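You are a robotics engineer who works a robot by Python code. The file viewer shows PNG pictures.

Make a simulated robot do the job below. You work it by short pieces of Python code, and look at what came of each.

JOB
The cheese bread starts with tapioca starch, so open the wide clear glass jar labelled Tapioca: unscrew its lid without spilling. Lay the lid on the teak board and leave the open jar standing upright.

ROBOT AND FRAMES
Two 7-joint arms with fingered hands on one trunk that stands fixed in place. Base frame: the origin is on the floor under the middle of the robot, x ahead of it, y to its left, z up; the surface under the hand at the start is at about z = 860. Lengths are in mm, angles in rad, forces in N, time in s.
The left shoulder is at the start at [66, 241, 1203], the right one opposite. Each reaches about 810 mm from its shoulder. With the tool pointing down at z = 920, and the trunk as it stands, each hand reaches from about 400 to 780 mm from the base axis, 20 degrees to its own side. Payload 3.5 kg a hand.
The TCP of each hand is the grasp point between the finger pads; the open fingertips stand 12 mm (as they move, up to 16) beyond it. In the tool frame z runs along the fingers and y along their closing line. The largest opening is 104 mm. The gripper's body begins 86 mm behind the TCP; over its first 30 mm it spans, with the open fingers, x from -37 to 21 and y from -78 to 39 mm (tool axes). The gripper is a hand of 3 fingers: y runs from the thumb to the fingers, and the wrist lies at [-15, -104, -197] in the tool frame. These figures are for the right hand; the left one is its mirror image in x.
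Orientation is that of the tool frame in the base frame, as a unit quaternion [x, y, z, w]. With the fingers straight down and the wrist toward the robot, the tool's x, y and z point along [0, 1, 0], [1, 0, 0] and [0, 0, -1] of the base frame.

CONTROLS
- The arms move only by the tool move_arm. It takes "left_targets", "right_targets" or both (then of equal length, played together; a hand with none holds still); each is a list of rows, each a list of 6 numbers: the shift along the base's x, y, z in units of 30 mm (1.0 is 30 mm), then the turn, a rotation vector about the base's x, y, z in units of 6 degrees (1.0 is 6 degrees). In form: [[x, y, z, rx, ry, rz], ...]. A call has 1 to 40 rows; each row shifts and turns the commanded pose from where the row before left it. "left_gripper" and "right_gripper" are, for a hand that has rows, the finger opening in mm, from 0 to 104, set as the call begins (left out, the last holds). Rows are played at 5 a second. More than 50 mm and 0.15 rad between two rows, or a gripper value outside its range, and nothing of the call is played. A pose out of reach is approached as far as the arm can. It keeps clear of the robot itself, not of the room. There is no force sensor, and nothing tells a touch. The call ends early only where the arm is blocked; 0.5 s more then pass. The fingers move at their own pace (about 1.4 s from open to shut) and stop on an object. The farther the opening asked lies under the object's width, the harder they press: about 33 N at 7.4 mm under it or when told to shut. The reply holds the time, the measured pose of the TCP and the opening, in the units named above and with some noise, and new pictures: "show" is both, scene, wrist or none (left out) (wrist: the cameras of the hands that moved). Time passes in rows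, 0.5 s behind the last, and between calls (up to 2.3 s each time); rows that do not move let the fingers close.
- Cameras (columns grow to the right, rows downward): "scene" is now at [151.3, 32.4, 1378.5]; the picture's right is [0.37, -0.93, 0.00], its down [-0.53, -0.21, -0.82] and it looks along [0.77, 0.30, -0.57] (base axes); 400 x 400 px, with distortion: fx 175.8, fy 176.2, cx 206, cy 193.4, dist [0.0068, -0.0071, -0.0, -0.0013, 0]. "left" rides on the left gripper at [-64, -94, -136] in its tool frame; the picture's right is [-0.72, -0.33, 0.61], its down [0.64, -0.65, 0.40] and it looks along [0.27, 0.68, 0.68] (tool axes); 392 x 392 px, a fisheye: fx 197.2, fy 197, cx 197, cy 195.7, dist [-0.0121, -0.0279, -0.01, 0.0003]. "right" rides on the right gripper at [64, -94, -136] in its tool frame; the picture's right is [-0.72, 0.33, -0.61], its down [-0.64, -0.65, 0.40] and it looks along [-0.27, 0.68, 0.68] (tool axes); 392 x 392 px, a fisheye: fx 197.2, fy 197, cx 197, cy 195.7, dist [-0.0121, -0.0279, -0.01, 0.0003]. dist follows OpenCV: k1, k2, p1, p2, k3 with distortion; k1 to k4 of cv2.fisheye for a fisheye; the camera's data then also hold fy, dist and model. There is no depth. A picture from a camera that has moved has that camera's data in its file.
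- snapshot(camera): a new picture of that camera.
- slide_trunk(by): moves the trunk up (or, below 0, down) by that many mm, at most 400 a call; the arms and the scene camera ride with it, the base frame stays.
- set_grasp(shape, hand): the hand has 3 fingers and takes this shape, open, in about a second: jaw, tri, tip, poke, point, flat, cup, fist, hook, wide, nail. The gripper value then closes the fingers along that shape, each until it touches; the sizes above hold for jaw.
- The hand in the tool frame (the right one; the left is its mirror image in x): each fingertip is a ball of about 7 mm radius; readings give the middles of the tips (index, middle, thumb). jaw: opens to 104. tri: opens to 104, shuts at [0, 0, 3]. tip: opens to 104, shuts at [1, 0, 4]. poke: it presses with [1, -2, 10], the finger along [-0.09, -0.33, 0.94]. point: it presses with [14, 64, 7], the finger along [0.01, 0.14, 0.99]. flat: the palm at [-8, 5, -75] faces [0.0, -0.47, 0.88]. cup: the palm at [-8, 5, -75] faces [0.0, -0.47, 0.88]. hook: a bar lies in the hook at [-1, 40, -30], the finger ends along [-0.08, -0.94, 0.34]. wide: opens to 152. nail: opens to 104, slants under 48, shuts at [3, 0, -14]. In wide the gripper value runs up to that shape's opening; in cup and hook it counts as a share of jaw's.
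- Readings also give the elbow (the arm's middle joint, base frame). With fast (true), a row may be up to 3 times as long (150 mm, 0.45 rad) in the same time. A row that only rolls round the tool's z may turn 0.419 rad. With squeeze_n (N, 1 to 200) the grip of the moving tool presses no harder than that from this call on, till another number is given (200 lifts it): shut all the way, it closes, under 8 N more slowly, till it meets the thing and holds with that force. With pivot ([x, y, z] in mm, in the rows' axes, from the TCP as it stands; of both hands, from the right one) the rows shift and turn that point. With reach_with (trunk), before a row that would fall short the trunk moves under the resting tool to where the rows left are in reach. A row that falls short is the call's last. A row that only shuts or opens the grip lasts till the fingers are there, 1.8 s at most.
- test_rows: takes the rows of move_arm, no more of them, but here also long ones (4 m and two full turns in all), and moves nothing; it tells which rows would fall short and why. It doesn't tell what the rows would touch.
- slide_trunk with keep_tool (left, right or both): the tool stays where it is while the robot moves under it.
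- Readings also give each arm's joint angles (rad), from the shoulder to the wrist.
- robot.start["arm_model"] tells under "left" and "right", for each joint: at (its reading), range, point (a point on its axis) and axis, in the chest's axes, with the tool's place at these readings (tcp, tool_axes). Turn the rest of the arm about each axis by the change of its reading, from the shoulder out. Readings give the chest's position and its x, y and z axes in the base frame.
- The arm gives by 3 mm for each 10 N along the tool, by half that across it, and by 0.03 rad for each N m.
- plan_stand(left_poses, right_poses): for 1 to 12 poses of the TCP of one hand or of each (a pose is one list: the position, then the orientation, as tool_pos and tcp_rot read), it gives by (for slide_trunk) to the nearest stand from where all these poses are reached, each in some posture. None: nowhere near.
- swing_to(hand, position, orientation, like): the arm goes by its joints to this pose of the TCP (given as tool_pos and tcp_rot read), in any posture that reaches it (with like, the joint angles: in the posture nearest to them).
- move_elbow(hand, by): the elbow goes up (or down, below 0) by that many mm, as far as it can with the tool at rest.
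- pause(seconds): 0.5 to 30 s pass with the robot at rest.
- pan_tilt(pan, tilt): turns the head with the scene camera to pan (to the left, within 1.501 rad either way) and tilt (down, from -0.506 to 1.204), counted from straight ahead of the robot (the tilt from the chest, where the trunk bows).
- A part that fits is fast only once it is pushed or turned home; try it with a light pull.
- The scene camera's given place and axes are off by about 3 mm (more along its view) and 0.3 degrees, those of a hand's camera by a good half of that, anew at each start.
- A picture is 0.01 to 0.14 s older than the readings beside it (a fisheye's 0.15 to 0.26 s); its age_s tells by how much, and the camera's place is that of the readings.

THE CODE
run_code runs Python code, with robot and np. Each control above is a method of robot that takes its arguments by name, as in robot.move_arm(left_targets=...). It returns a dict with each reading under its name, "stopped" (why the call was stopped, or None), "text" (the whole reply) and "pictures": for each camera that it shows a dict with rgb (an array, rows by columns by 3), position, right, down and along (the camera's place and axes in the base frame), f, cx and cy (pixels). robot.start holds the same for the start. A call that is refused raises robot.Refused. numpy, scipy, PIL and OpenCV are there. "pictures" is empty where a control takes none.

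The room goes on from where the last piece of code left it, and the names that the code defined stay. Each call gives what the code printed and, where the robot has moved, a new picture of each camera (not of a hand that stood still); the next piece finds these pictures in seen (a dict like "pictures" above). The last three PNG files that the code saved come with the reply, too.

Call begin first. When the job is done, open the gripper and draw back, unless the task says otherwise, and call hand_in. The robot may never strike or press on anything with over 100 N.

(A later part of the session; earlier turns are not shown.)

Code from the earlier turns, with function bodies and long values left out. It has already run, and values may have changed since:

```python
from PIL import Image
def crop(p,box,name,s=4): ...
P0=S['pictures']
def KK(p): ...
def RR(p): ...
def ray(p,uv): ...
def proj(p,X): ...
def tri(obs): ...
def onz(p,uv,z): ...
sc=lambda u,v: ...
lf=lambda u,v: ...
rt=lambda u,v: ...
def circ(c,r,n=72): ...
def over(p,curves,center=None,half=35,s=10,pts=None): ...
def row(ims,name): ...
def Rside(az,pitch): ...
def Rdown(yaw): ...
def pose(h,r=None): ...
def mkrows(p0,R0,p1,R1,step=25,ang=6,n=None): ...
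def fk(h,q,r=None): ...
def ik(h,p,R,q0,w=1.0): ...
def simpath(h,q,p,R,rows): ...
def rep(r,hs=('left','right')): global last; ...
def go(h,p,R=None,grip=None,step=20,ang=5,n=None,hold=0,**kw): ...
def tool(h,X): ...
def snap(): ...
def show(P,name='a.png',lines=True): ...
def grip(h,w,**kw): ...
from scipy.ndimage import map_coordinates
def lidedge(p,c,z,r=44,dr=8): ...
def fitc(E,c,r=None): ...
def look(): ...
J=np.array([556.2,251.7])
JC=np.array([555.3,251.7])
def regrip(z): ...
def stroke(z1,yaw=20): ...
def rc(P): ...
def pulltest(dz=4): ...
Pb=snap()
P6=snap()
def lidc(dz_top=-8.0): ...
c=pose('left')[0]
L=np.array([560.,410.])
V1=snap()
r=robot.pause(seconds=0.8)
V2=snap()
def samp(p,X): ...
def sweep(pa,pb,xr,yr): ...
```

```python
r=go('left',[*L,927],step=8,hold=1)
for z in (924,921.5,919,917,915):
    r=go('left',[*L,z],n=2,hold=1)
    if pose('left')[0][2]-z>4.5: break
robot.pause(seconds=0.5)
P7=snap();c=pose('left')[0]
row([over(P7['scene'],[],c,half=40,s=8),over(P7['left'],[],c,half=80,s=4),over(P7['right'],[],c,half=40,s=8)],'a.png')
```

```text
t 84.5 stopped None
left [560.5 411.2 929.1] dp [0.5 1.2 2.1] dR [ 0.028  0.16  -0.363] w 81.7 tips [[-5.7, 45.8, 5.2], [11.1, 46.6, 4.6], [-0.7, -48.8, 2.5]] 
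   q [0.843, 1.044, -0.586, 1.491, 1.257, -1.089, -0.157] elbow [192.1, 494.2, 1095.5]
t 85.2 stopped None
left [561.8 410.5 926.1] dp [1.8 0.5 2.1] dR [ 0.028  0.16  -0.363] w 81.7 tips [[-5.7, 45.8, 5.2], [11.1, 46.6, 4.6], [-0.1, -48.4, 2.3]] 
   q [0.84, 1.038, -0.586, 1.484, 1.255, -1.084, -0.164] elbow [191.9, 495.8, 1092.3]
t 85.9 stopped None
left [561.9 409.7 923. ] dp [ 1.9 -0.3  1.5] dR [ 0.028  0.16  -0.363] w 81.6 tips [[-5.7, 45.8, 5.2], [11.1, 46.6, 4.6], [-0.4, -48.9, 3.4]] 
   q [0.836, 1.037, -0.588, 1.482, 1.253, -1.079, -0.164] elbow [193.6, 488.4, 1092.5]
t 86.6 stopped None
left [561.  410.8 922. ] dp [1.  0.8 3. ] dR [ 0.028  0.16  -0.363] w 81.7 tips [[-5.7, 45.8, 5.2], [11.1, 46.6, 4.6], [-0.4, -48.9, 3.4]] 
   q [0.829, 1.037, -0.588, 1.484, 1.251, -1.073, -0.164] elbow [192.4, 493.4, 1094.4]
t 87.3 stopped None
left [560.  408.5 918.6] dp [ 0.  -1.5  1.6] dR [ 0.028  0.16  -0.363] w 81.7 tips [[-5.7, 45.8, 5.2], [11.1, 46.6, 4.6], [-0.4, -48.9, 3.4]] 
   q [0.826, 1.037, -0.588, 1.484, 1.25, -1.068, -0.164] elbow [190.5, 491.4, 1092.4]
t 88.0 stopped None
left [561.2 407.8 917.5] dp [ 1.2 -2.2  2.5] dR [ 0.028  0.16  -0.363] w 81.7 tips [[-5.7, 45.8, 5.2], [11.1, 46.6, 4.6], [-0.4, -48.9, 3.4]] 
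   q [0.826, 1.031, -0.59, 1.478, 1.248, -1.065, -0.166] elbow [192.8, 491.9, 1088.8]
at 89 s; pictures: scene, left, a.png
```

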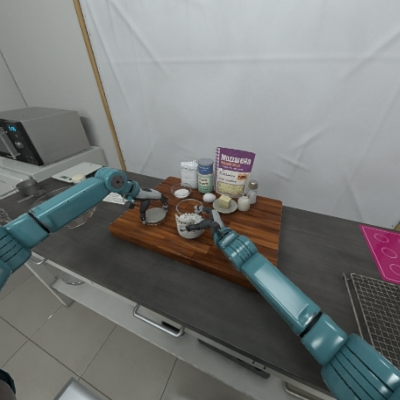

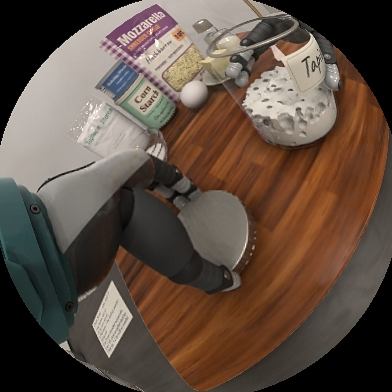

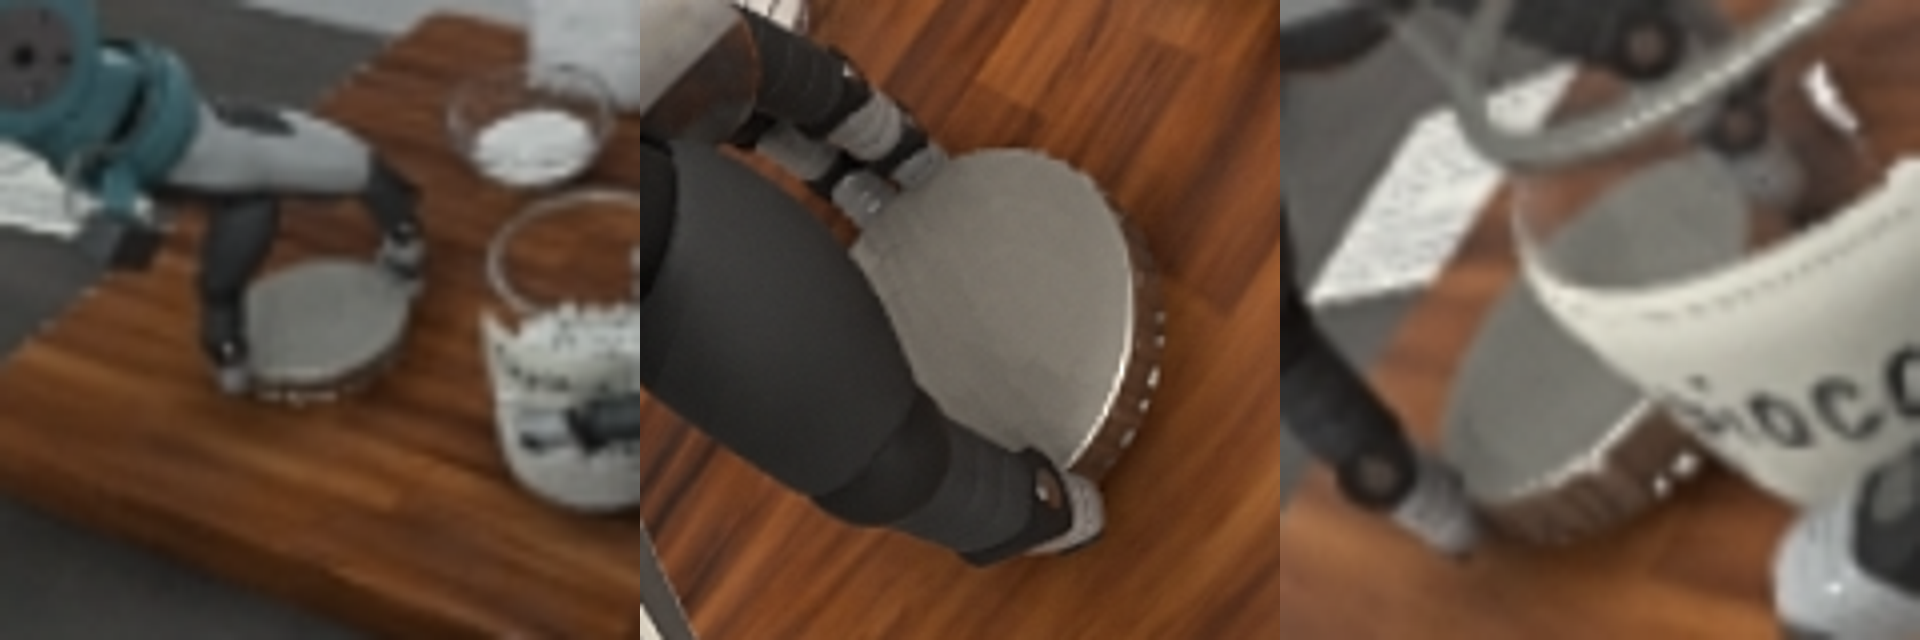

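```python
for z in (913.5,912,910.5,909):
    r=go('left',[*L,z],n=2,hold=1)
    if pose('left')[0][2]-z>4.0: break
robot.pause(seconds=0.5)
P8=snap();c=pose('left')[0]
row([over(P8['scene'],[],c,half=40,s=8),over(P8['left'],[],c,half=80,s=4),over(P8['right'],[],c,half=40,s=8)],'a.png')
```

```text
t 89.2 stopped None
left [560.8 409.1 914.6] dp [ 0.8 -0.9  1.1] dR [ 0.028  0.16  -0.363] w 81.7 tips [[-5.7, 45.8, 5.2], [11.1, 46.6, 4.6], [-0.4, -48.9, 3.4]] 
   q [0.82, 1.031, -0.59, 1.477, 1.246, -1.059, -0.168] elbow [190.6, 490.2, 1087.0]
t 89.9 stopped None
left [559.5 409.7 914.1] dp [-0.5 -0.3  2.1] dR [ 0.028  0.16  -0.363] w 81.6 tips [[-6.0, 45.3, 5.0], [11.1, 46.6, 4.6], [-0.4, -48.9, 3.4]] 
   q [0.813, 1.037, -0.588, 1.482, 1.248, -1.056, -0.168] elbow [190.5, 490.4, 1090.8]
t 90.6 stopped None
left [560.5 410.  913.1] dp [0.5 0.  2.6] dR [ 0.066 -0.094 -0.363] w 81.6 tips [[-6.0, 45.3, 5.0], [11.1, 46.6, 4.6], [-0.4, -48.9, 3.4]] 
   q [0.81, 1.037, -0.588, 1.48, 1.248, -1.049, -0.169] elbow [190.5, 490.4, 1090.8]
t 91.3 stopped None
left [560.6 408.8 912.7] dp [ 0.6 -1.2  3.7] dR [-0.122 -0.225 -0.363] w 80.8 tips [[-6.0, 45.3, 5.0], [11.1, 46.6, 4.6], [0.0, -49.6, 3.6]] 
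   q [0.812, 1.031, -0.588, 1.475, 1.25, -1.047, -0.175] elbow [190.3, 491.9, 1086.0]
at 92 s; pictures: scene, left, a.png
```

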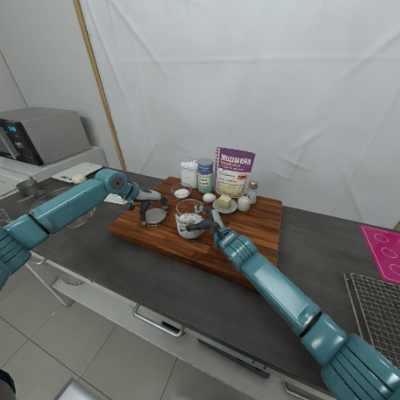

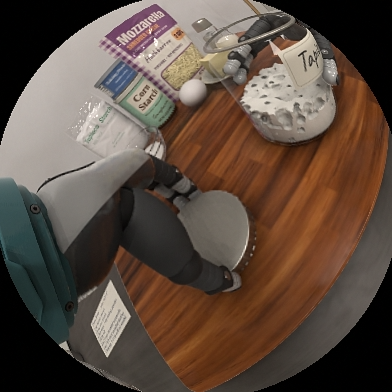

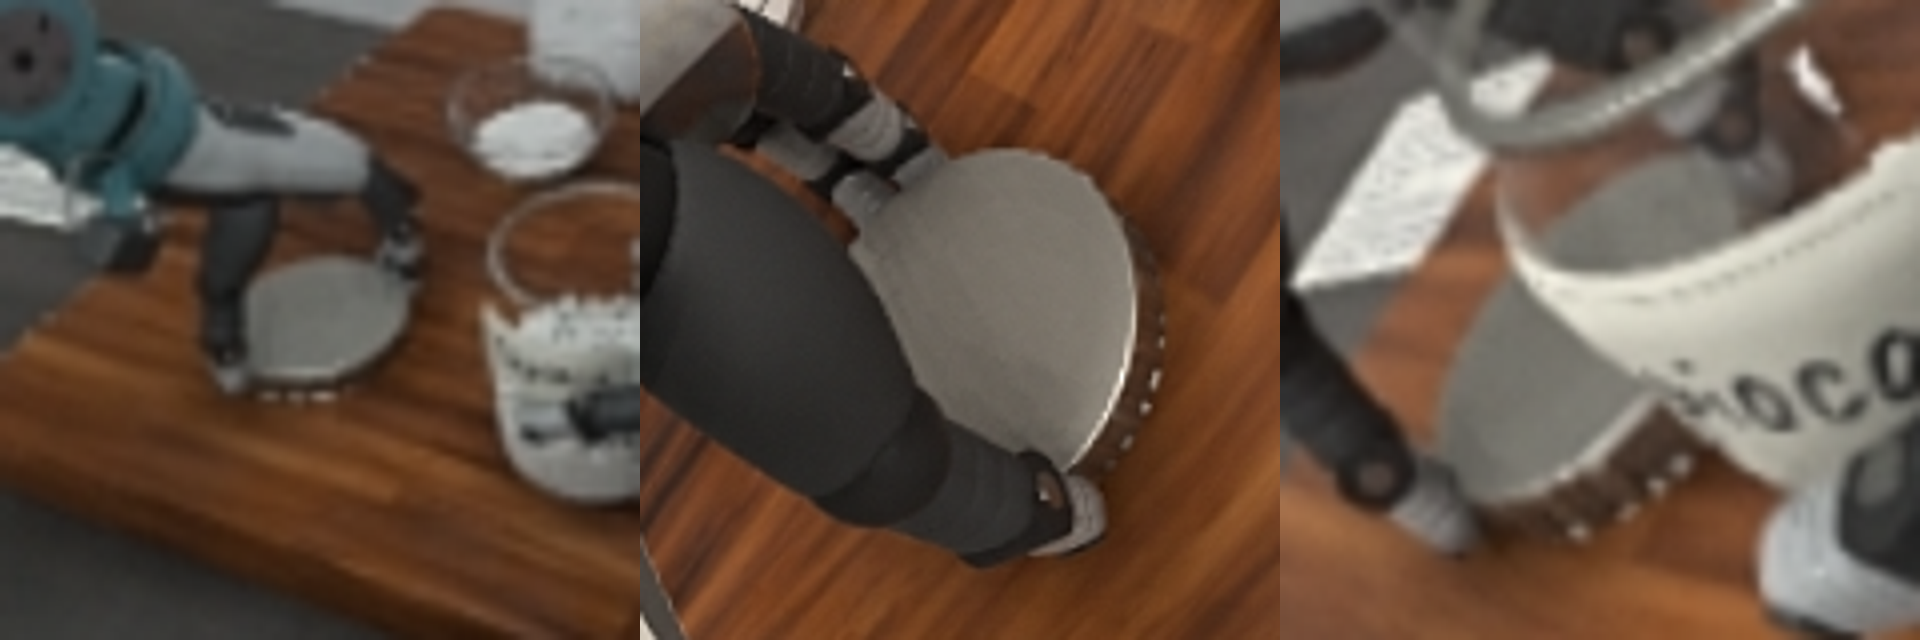

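```python
r=go('left',[*L,907.5],n=2,hold=1)
zz=pose('left')[0][2]
if zz-907.5>3.8:
    r=go('left',[*L,910],n=2)
    grip('left',104)
    r=go('left',[*L,940],step=6)
    r=go('left',[L[0]-20,L[1]+10,1040],step=16,hold=2)
P9=snap();c=np.r_[L,912]
row([over(P9['scene'],[],c,half=40,s=8),over(P9['left'],[],c,half=80,s=4),over(P9['right'],[],c,half=40,s=8)],'a.png')
```

```text
t 92.5 stopped None
left [561.3 410.3 912.6] dp [1.3 0.3 5.1] dR [-0.122 -0.225 -0.204] w 81.1 tips [[-6.0, 45.3, 5.0], [10.9, 45.8, 4.1], [0.0, -49.6, 3.6]] 
   q [0.813, 1.028, -0.588, 1.47, 1.248, -1.047, -0.176] elbow [193.6, 491.5, 1086.1]
t 93.2 stopped None
left [563.2 411.1 912.9] dp [3.2 1.1 2.9] dR [-0.028 -0.16  -0.204] w 81.1 tips [[-6.0, 45.3, 5.0], [10.6, 46.3, 3.8], [0.0, -49.6, 3.6]] 
   q [0.815, 1.028, -0.588, 1.468, 1.25, -1.049, -0.178] elbow [195.1, 488.3, 1088.3]
t 98.3 stopped None
left [561.6 410.  911.2] dp [1.6 0.  1.2] dR [-0.028 -0.16  -0.457] w 94.8 tips [[-5.8, 58.1, 2.2], [10.8, 59.1, 3.3], [0.3, -59.7, 1.1]] 
   q [0.813, 1.028, -0.588, 1.466, 1.25, -1.049, -0.18] elbow [193.4, 492.5, 1088.6]
t 99.8 stopped None
left [560.4 409.  941.8] dp [ 0.4 -1.   1.8] dR [ 0.     0.    -0.363] w 95.3 tips [[-5.8, 58.1, 2.2], [11.1, 58.1, 3.7], [0.3, -59.7, 1.1]] 
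   q [0.86, 1.047, -0.576, 1.506, 1.257, -1.119, -0.147] elbow [194.6, 495.9, 1095.4]
t 101.8 stopped None
left [ 538.9  420.5 1042.7] dp [-1.1  0.5  2.7] dR [ 0.     0.    -0.363] w 95.3 tips [[-5.8, 58.1, 2.2], [11.1, 58.1, 3.7], [0.3, -59.7, 1.1]] 
   q [1.011, 1.134, -0.506, 1.597, 1.347, -1.346, -0.098] elbow [190.3, 507.4, 1136.3]
at 102 s; pictures: scene, left, a.png
```

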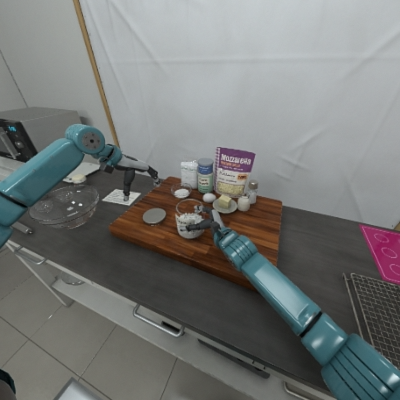

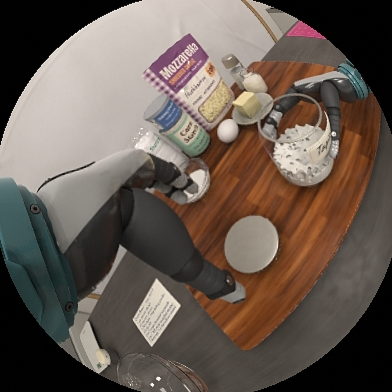

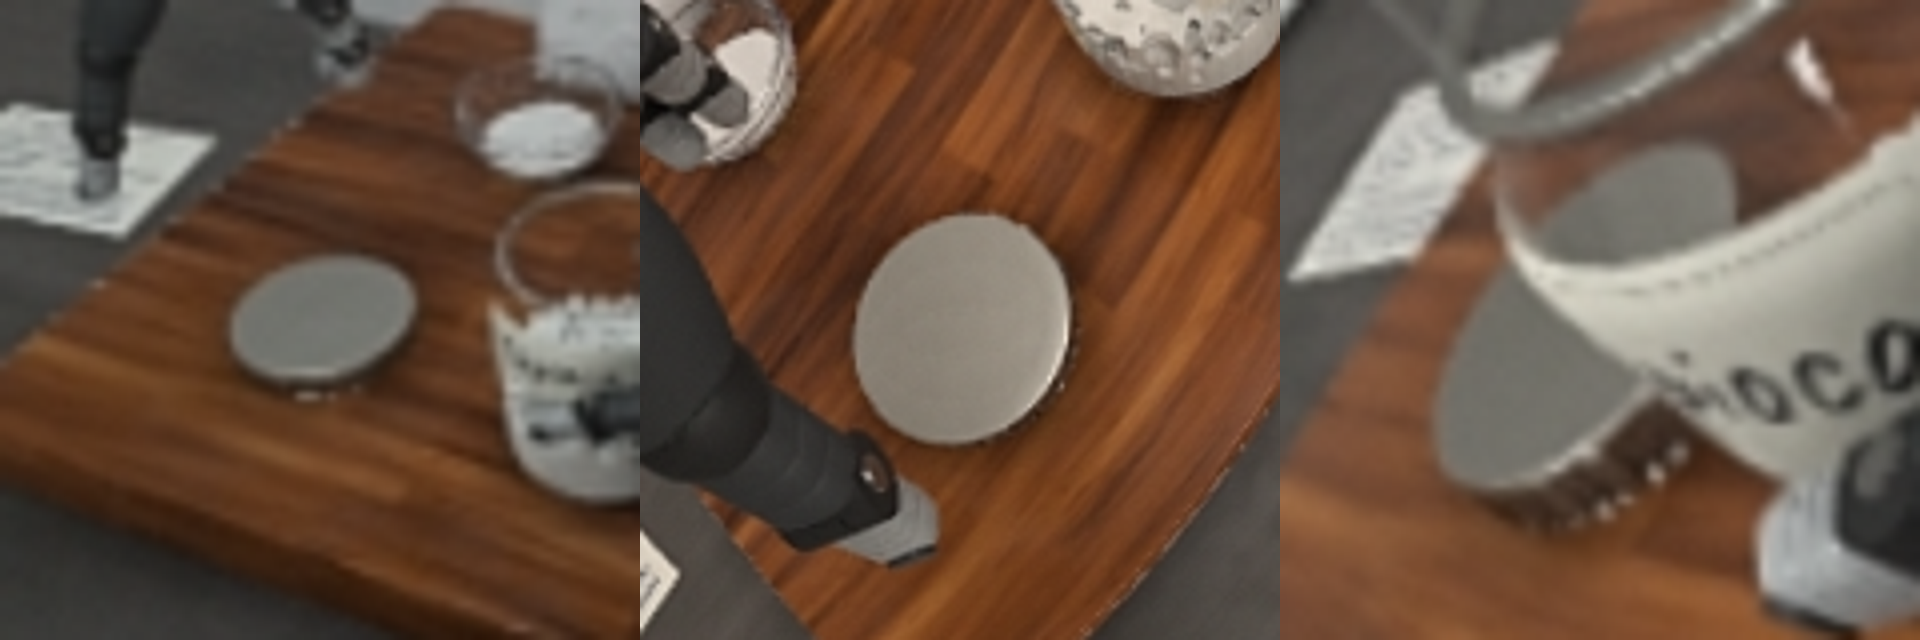

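```python
grip('right',130)
P10=snap();c=np.r_[J,960]
row([over(P10['scene'],[],c,half=40,s=8),over(P10['left'],[],c,half=64,s=5),over(P10['right'],[],c,half=106,s=3)],'a.png')
```

```text
t 106.0 stopped None
right [555.8 252.  957.2] dp [-1.5  0.7  0.2] dR [ 0.117 -0.148  0.193] w 129.8 tips [[5.7, 71.4, -5.3], [-11.1, 72.1, -4.2], [0.5, -73.2, -6.2]] 
   q [0.927, -0.164, -1.084, 1.044, -2.836, 0.251, -1.41] elbow [285.5, -164.8, 1010.2]
at 107 s; pictures: scene, right, a.png
```

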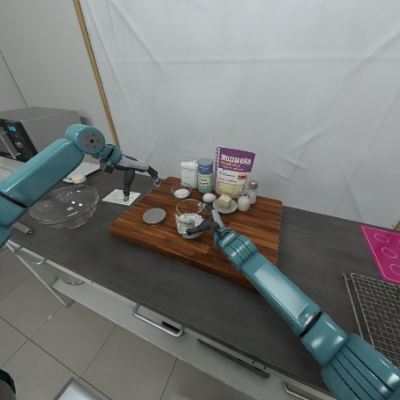

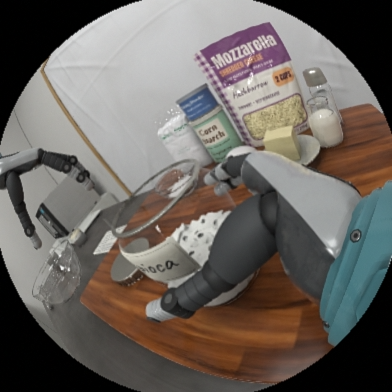

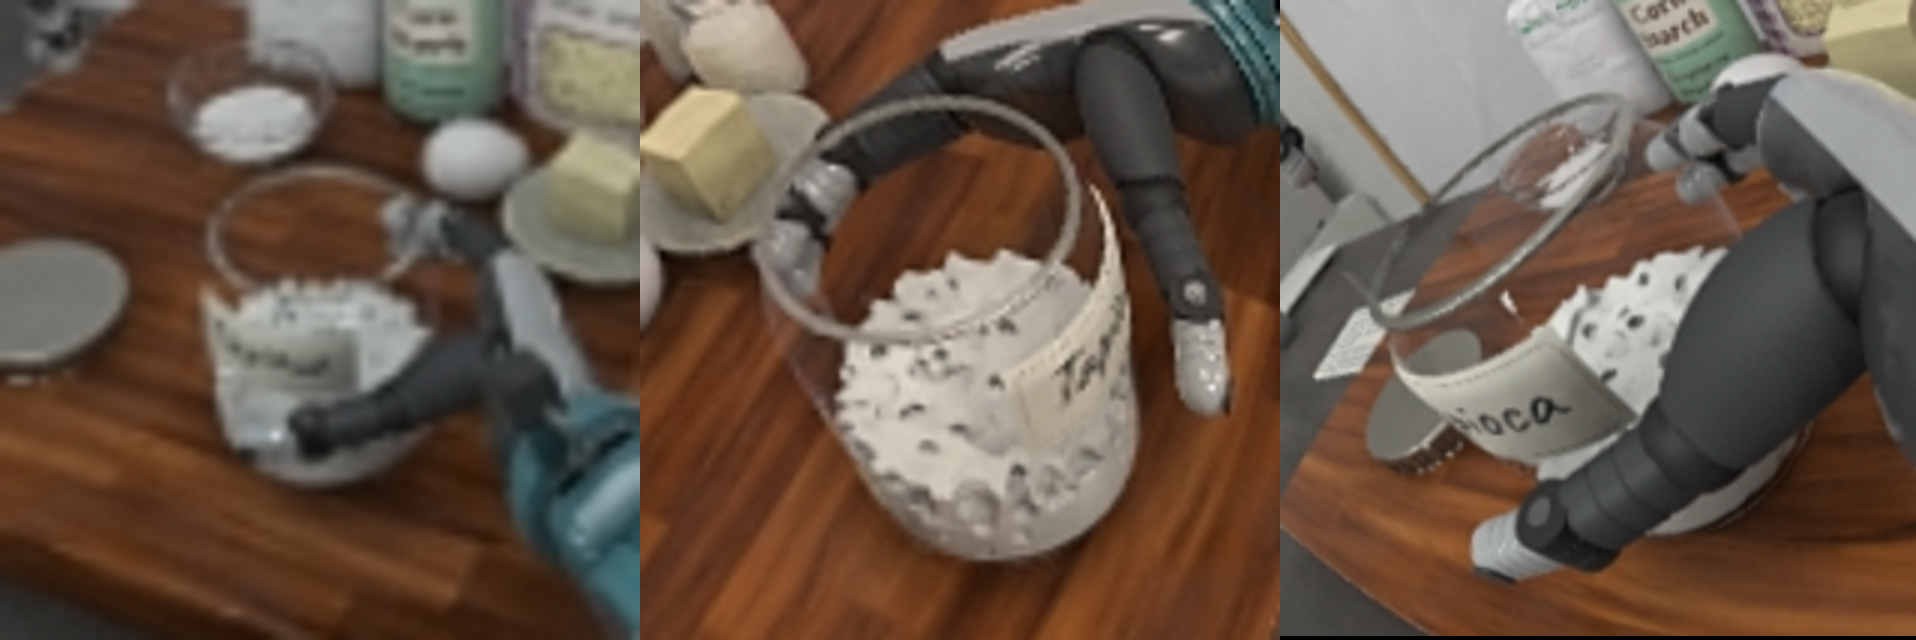

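```python
go('right',[557,150,962],step=10)
go('right',[530,20,1090],step=16)
go('left',[480,430,1140],step=18)
robot.pause(seconds=2)
PF=snap()
def cr(p,box,s):
    im=Image.fromarray(np.asarray(p['rgb']).astype(np.uint8)).crop(box);return im.resize((im.width*s,im.height*s),Image.BICUBIC)
row([cr(P0['scene'],(100,130,290,300),5),cr(PF['scene'],(100,130,290,300),5)],'a.png')
c=np.r_[556,300,940]
row([over(PF['left'],[],c,half=90,s=5),over(PF['right'],[],c,half=90,s=5)],'b.png')
```

```text
t 111.2 stopped None
right [556.5 150.8 963.3] dp [-0.5  0.8  1.3] dR [ 0.004 -0.163  0.079] w 129.8 tips [[6.2, 71.1, -5.0], [-11.1, 72.1, -4.2], [-0.3, -71.4, -5.8]] 
   q [0.902, 0.18, -1.112, 1.41, -2.705, 0.304, -1.405] elbow [284.7, -268.8, 997.8]
t 114.1 stopped None
right [ 529.3   20.1 1093.4] dp [-0.7  0.1  3.4] dR [ 0.117 -0.049  0.064] w 129.8 tips [[6.2, 71.1, -5.0], [-11.1, 72.1, -4.2], [-0.3, -71.4, -5.8]] 
   q [1.004, 0.625, -0.948, 1.957, -2.346, 0.565, -1.436] elbow [276.3, -399.2, 1050.5]
t 116.1 stopped None
left [ 479.3  430.1 1139.2] dp [-0.7  0.1 -0.8] dR [ 0.     0.    -0.363] w 95.3 tips [[-5.8, 58.1, 2.2], [11.1, 58.1, 3.7], [0.3, -59.7, 1.1]] 
   q [1.14, 1.265, -0.401, 1.719, 1.497, -1.569, -0.023] elbow [166.2, 523.3, 1173.2]
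at 119 s; pictures: scene, right, left, a.png, b.png
```

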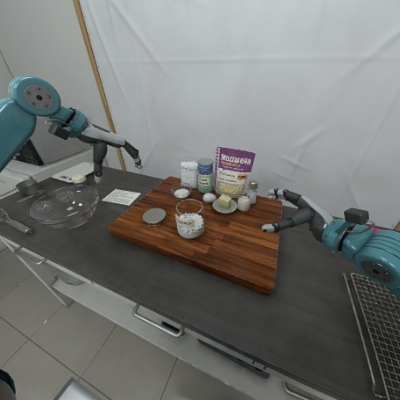

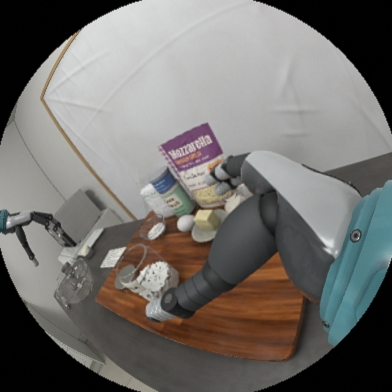

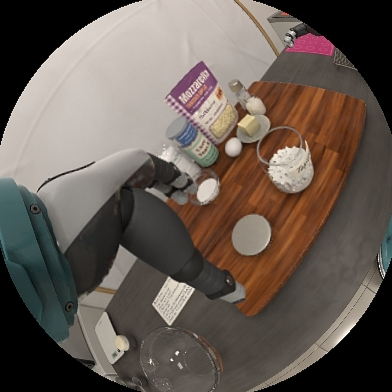

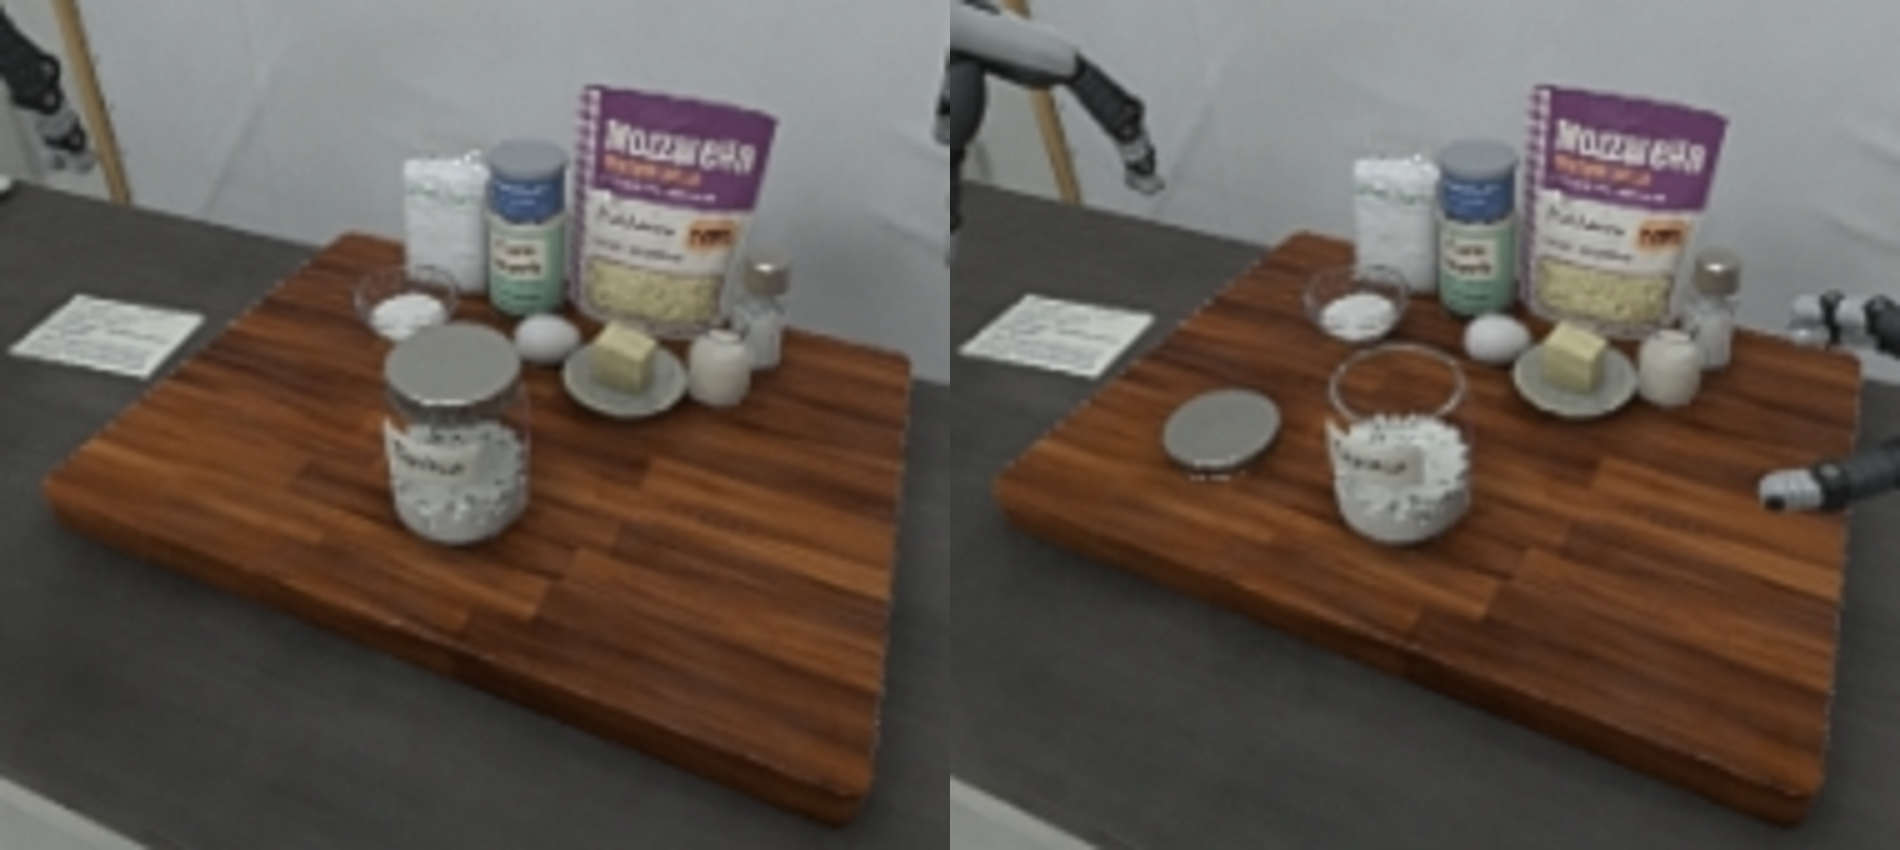

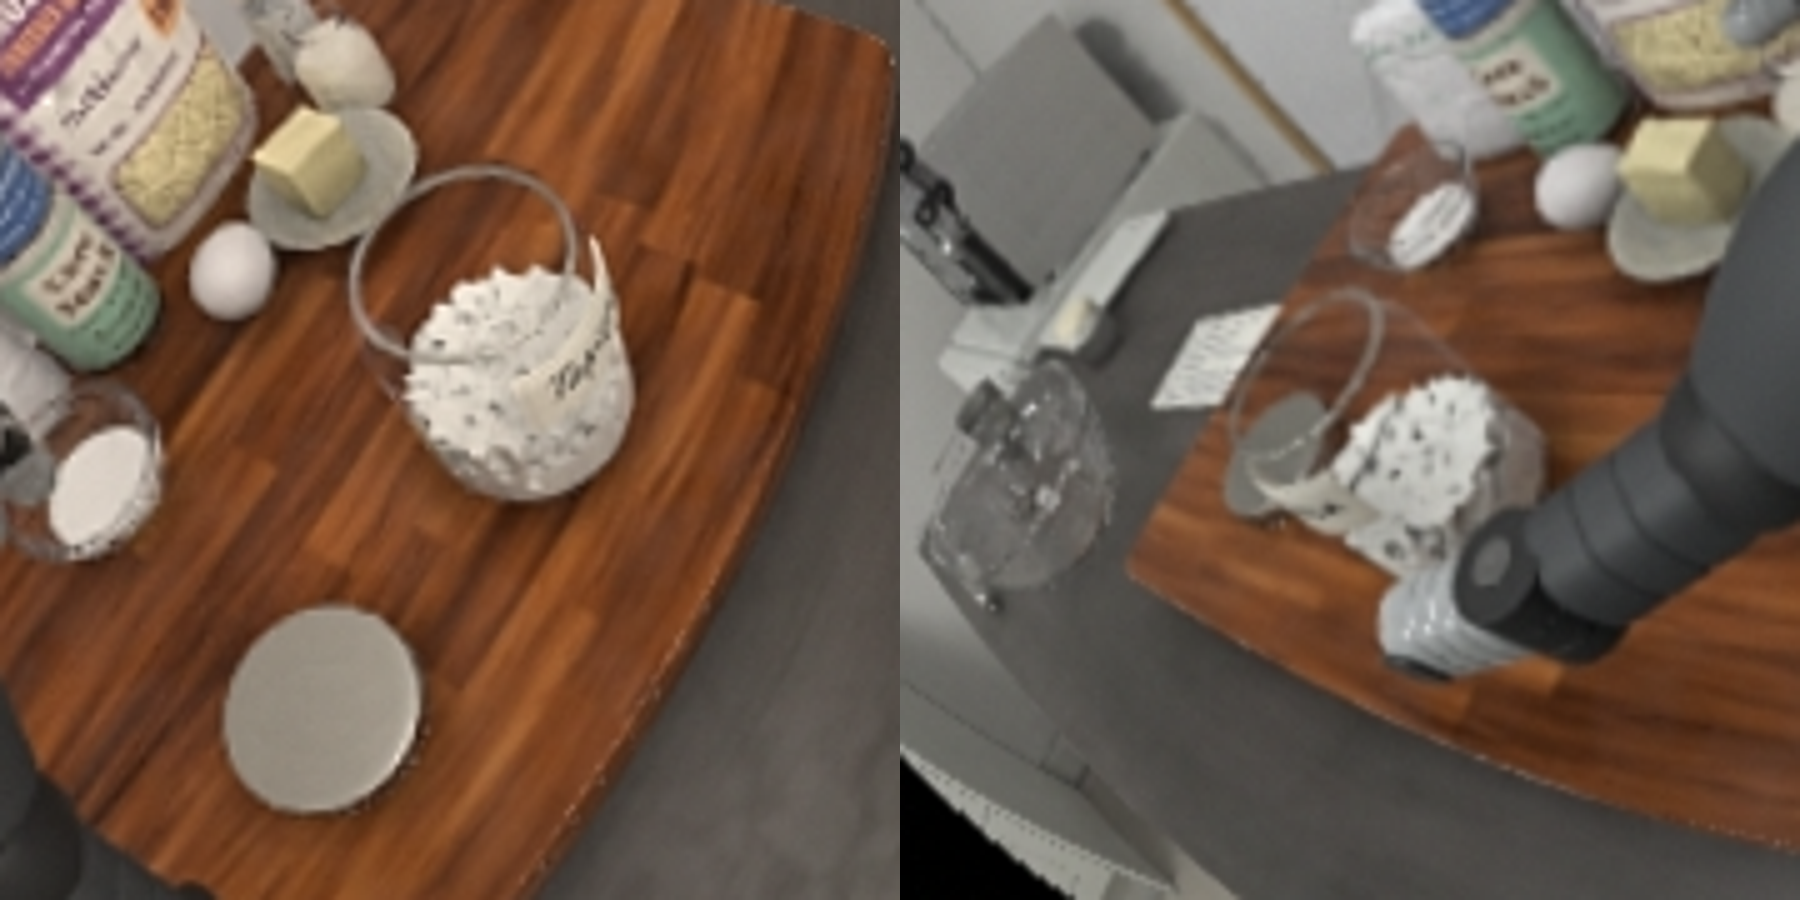

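Request:
hand_in()

```text
Handed in.
```

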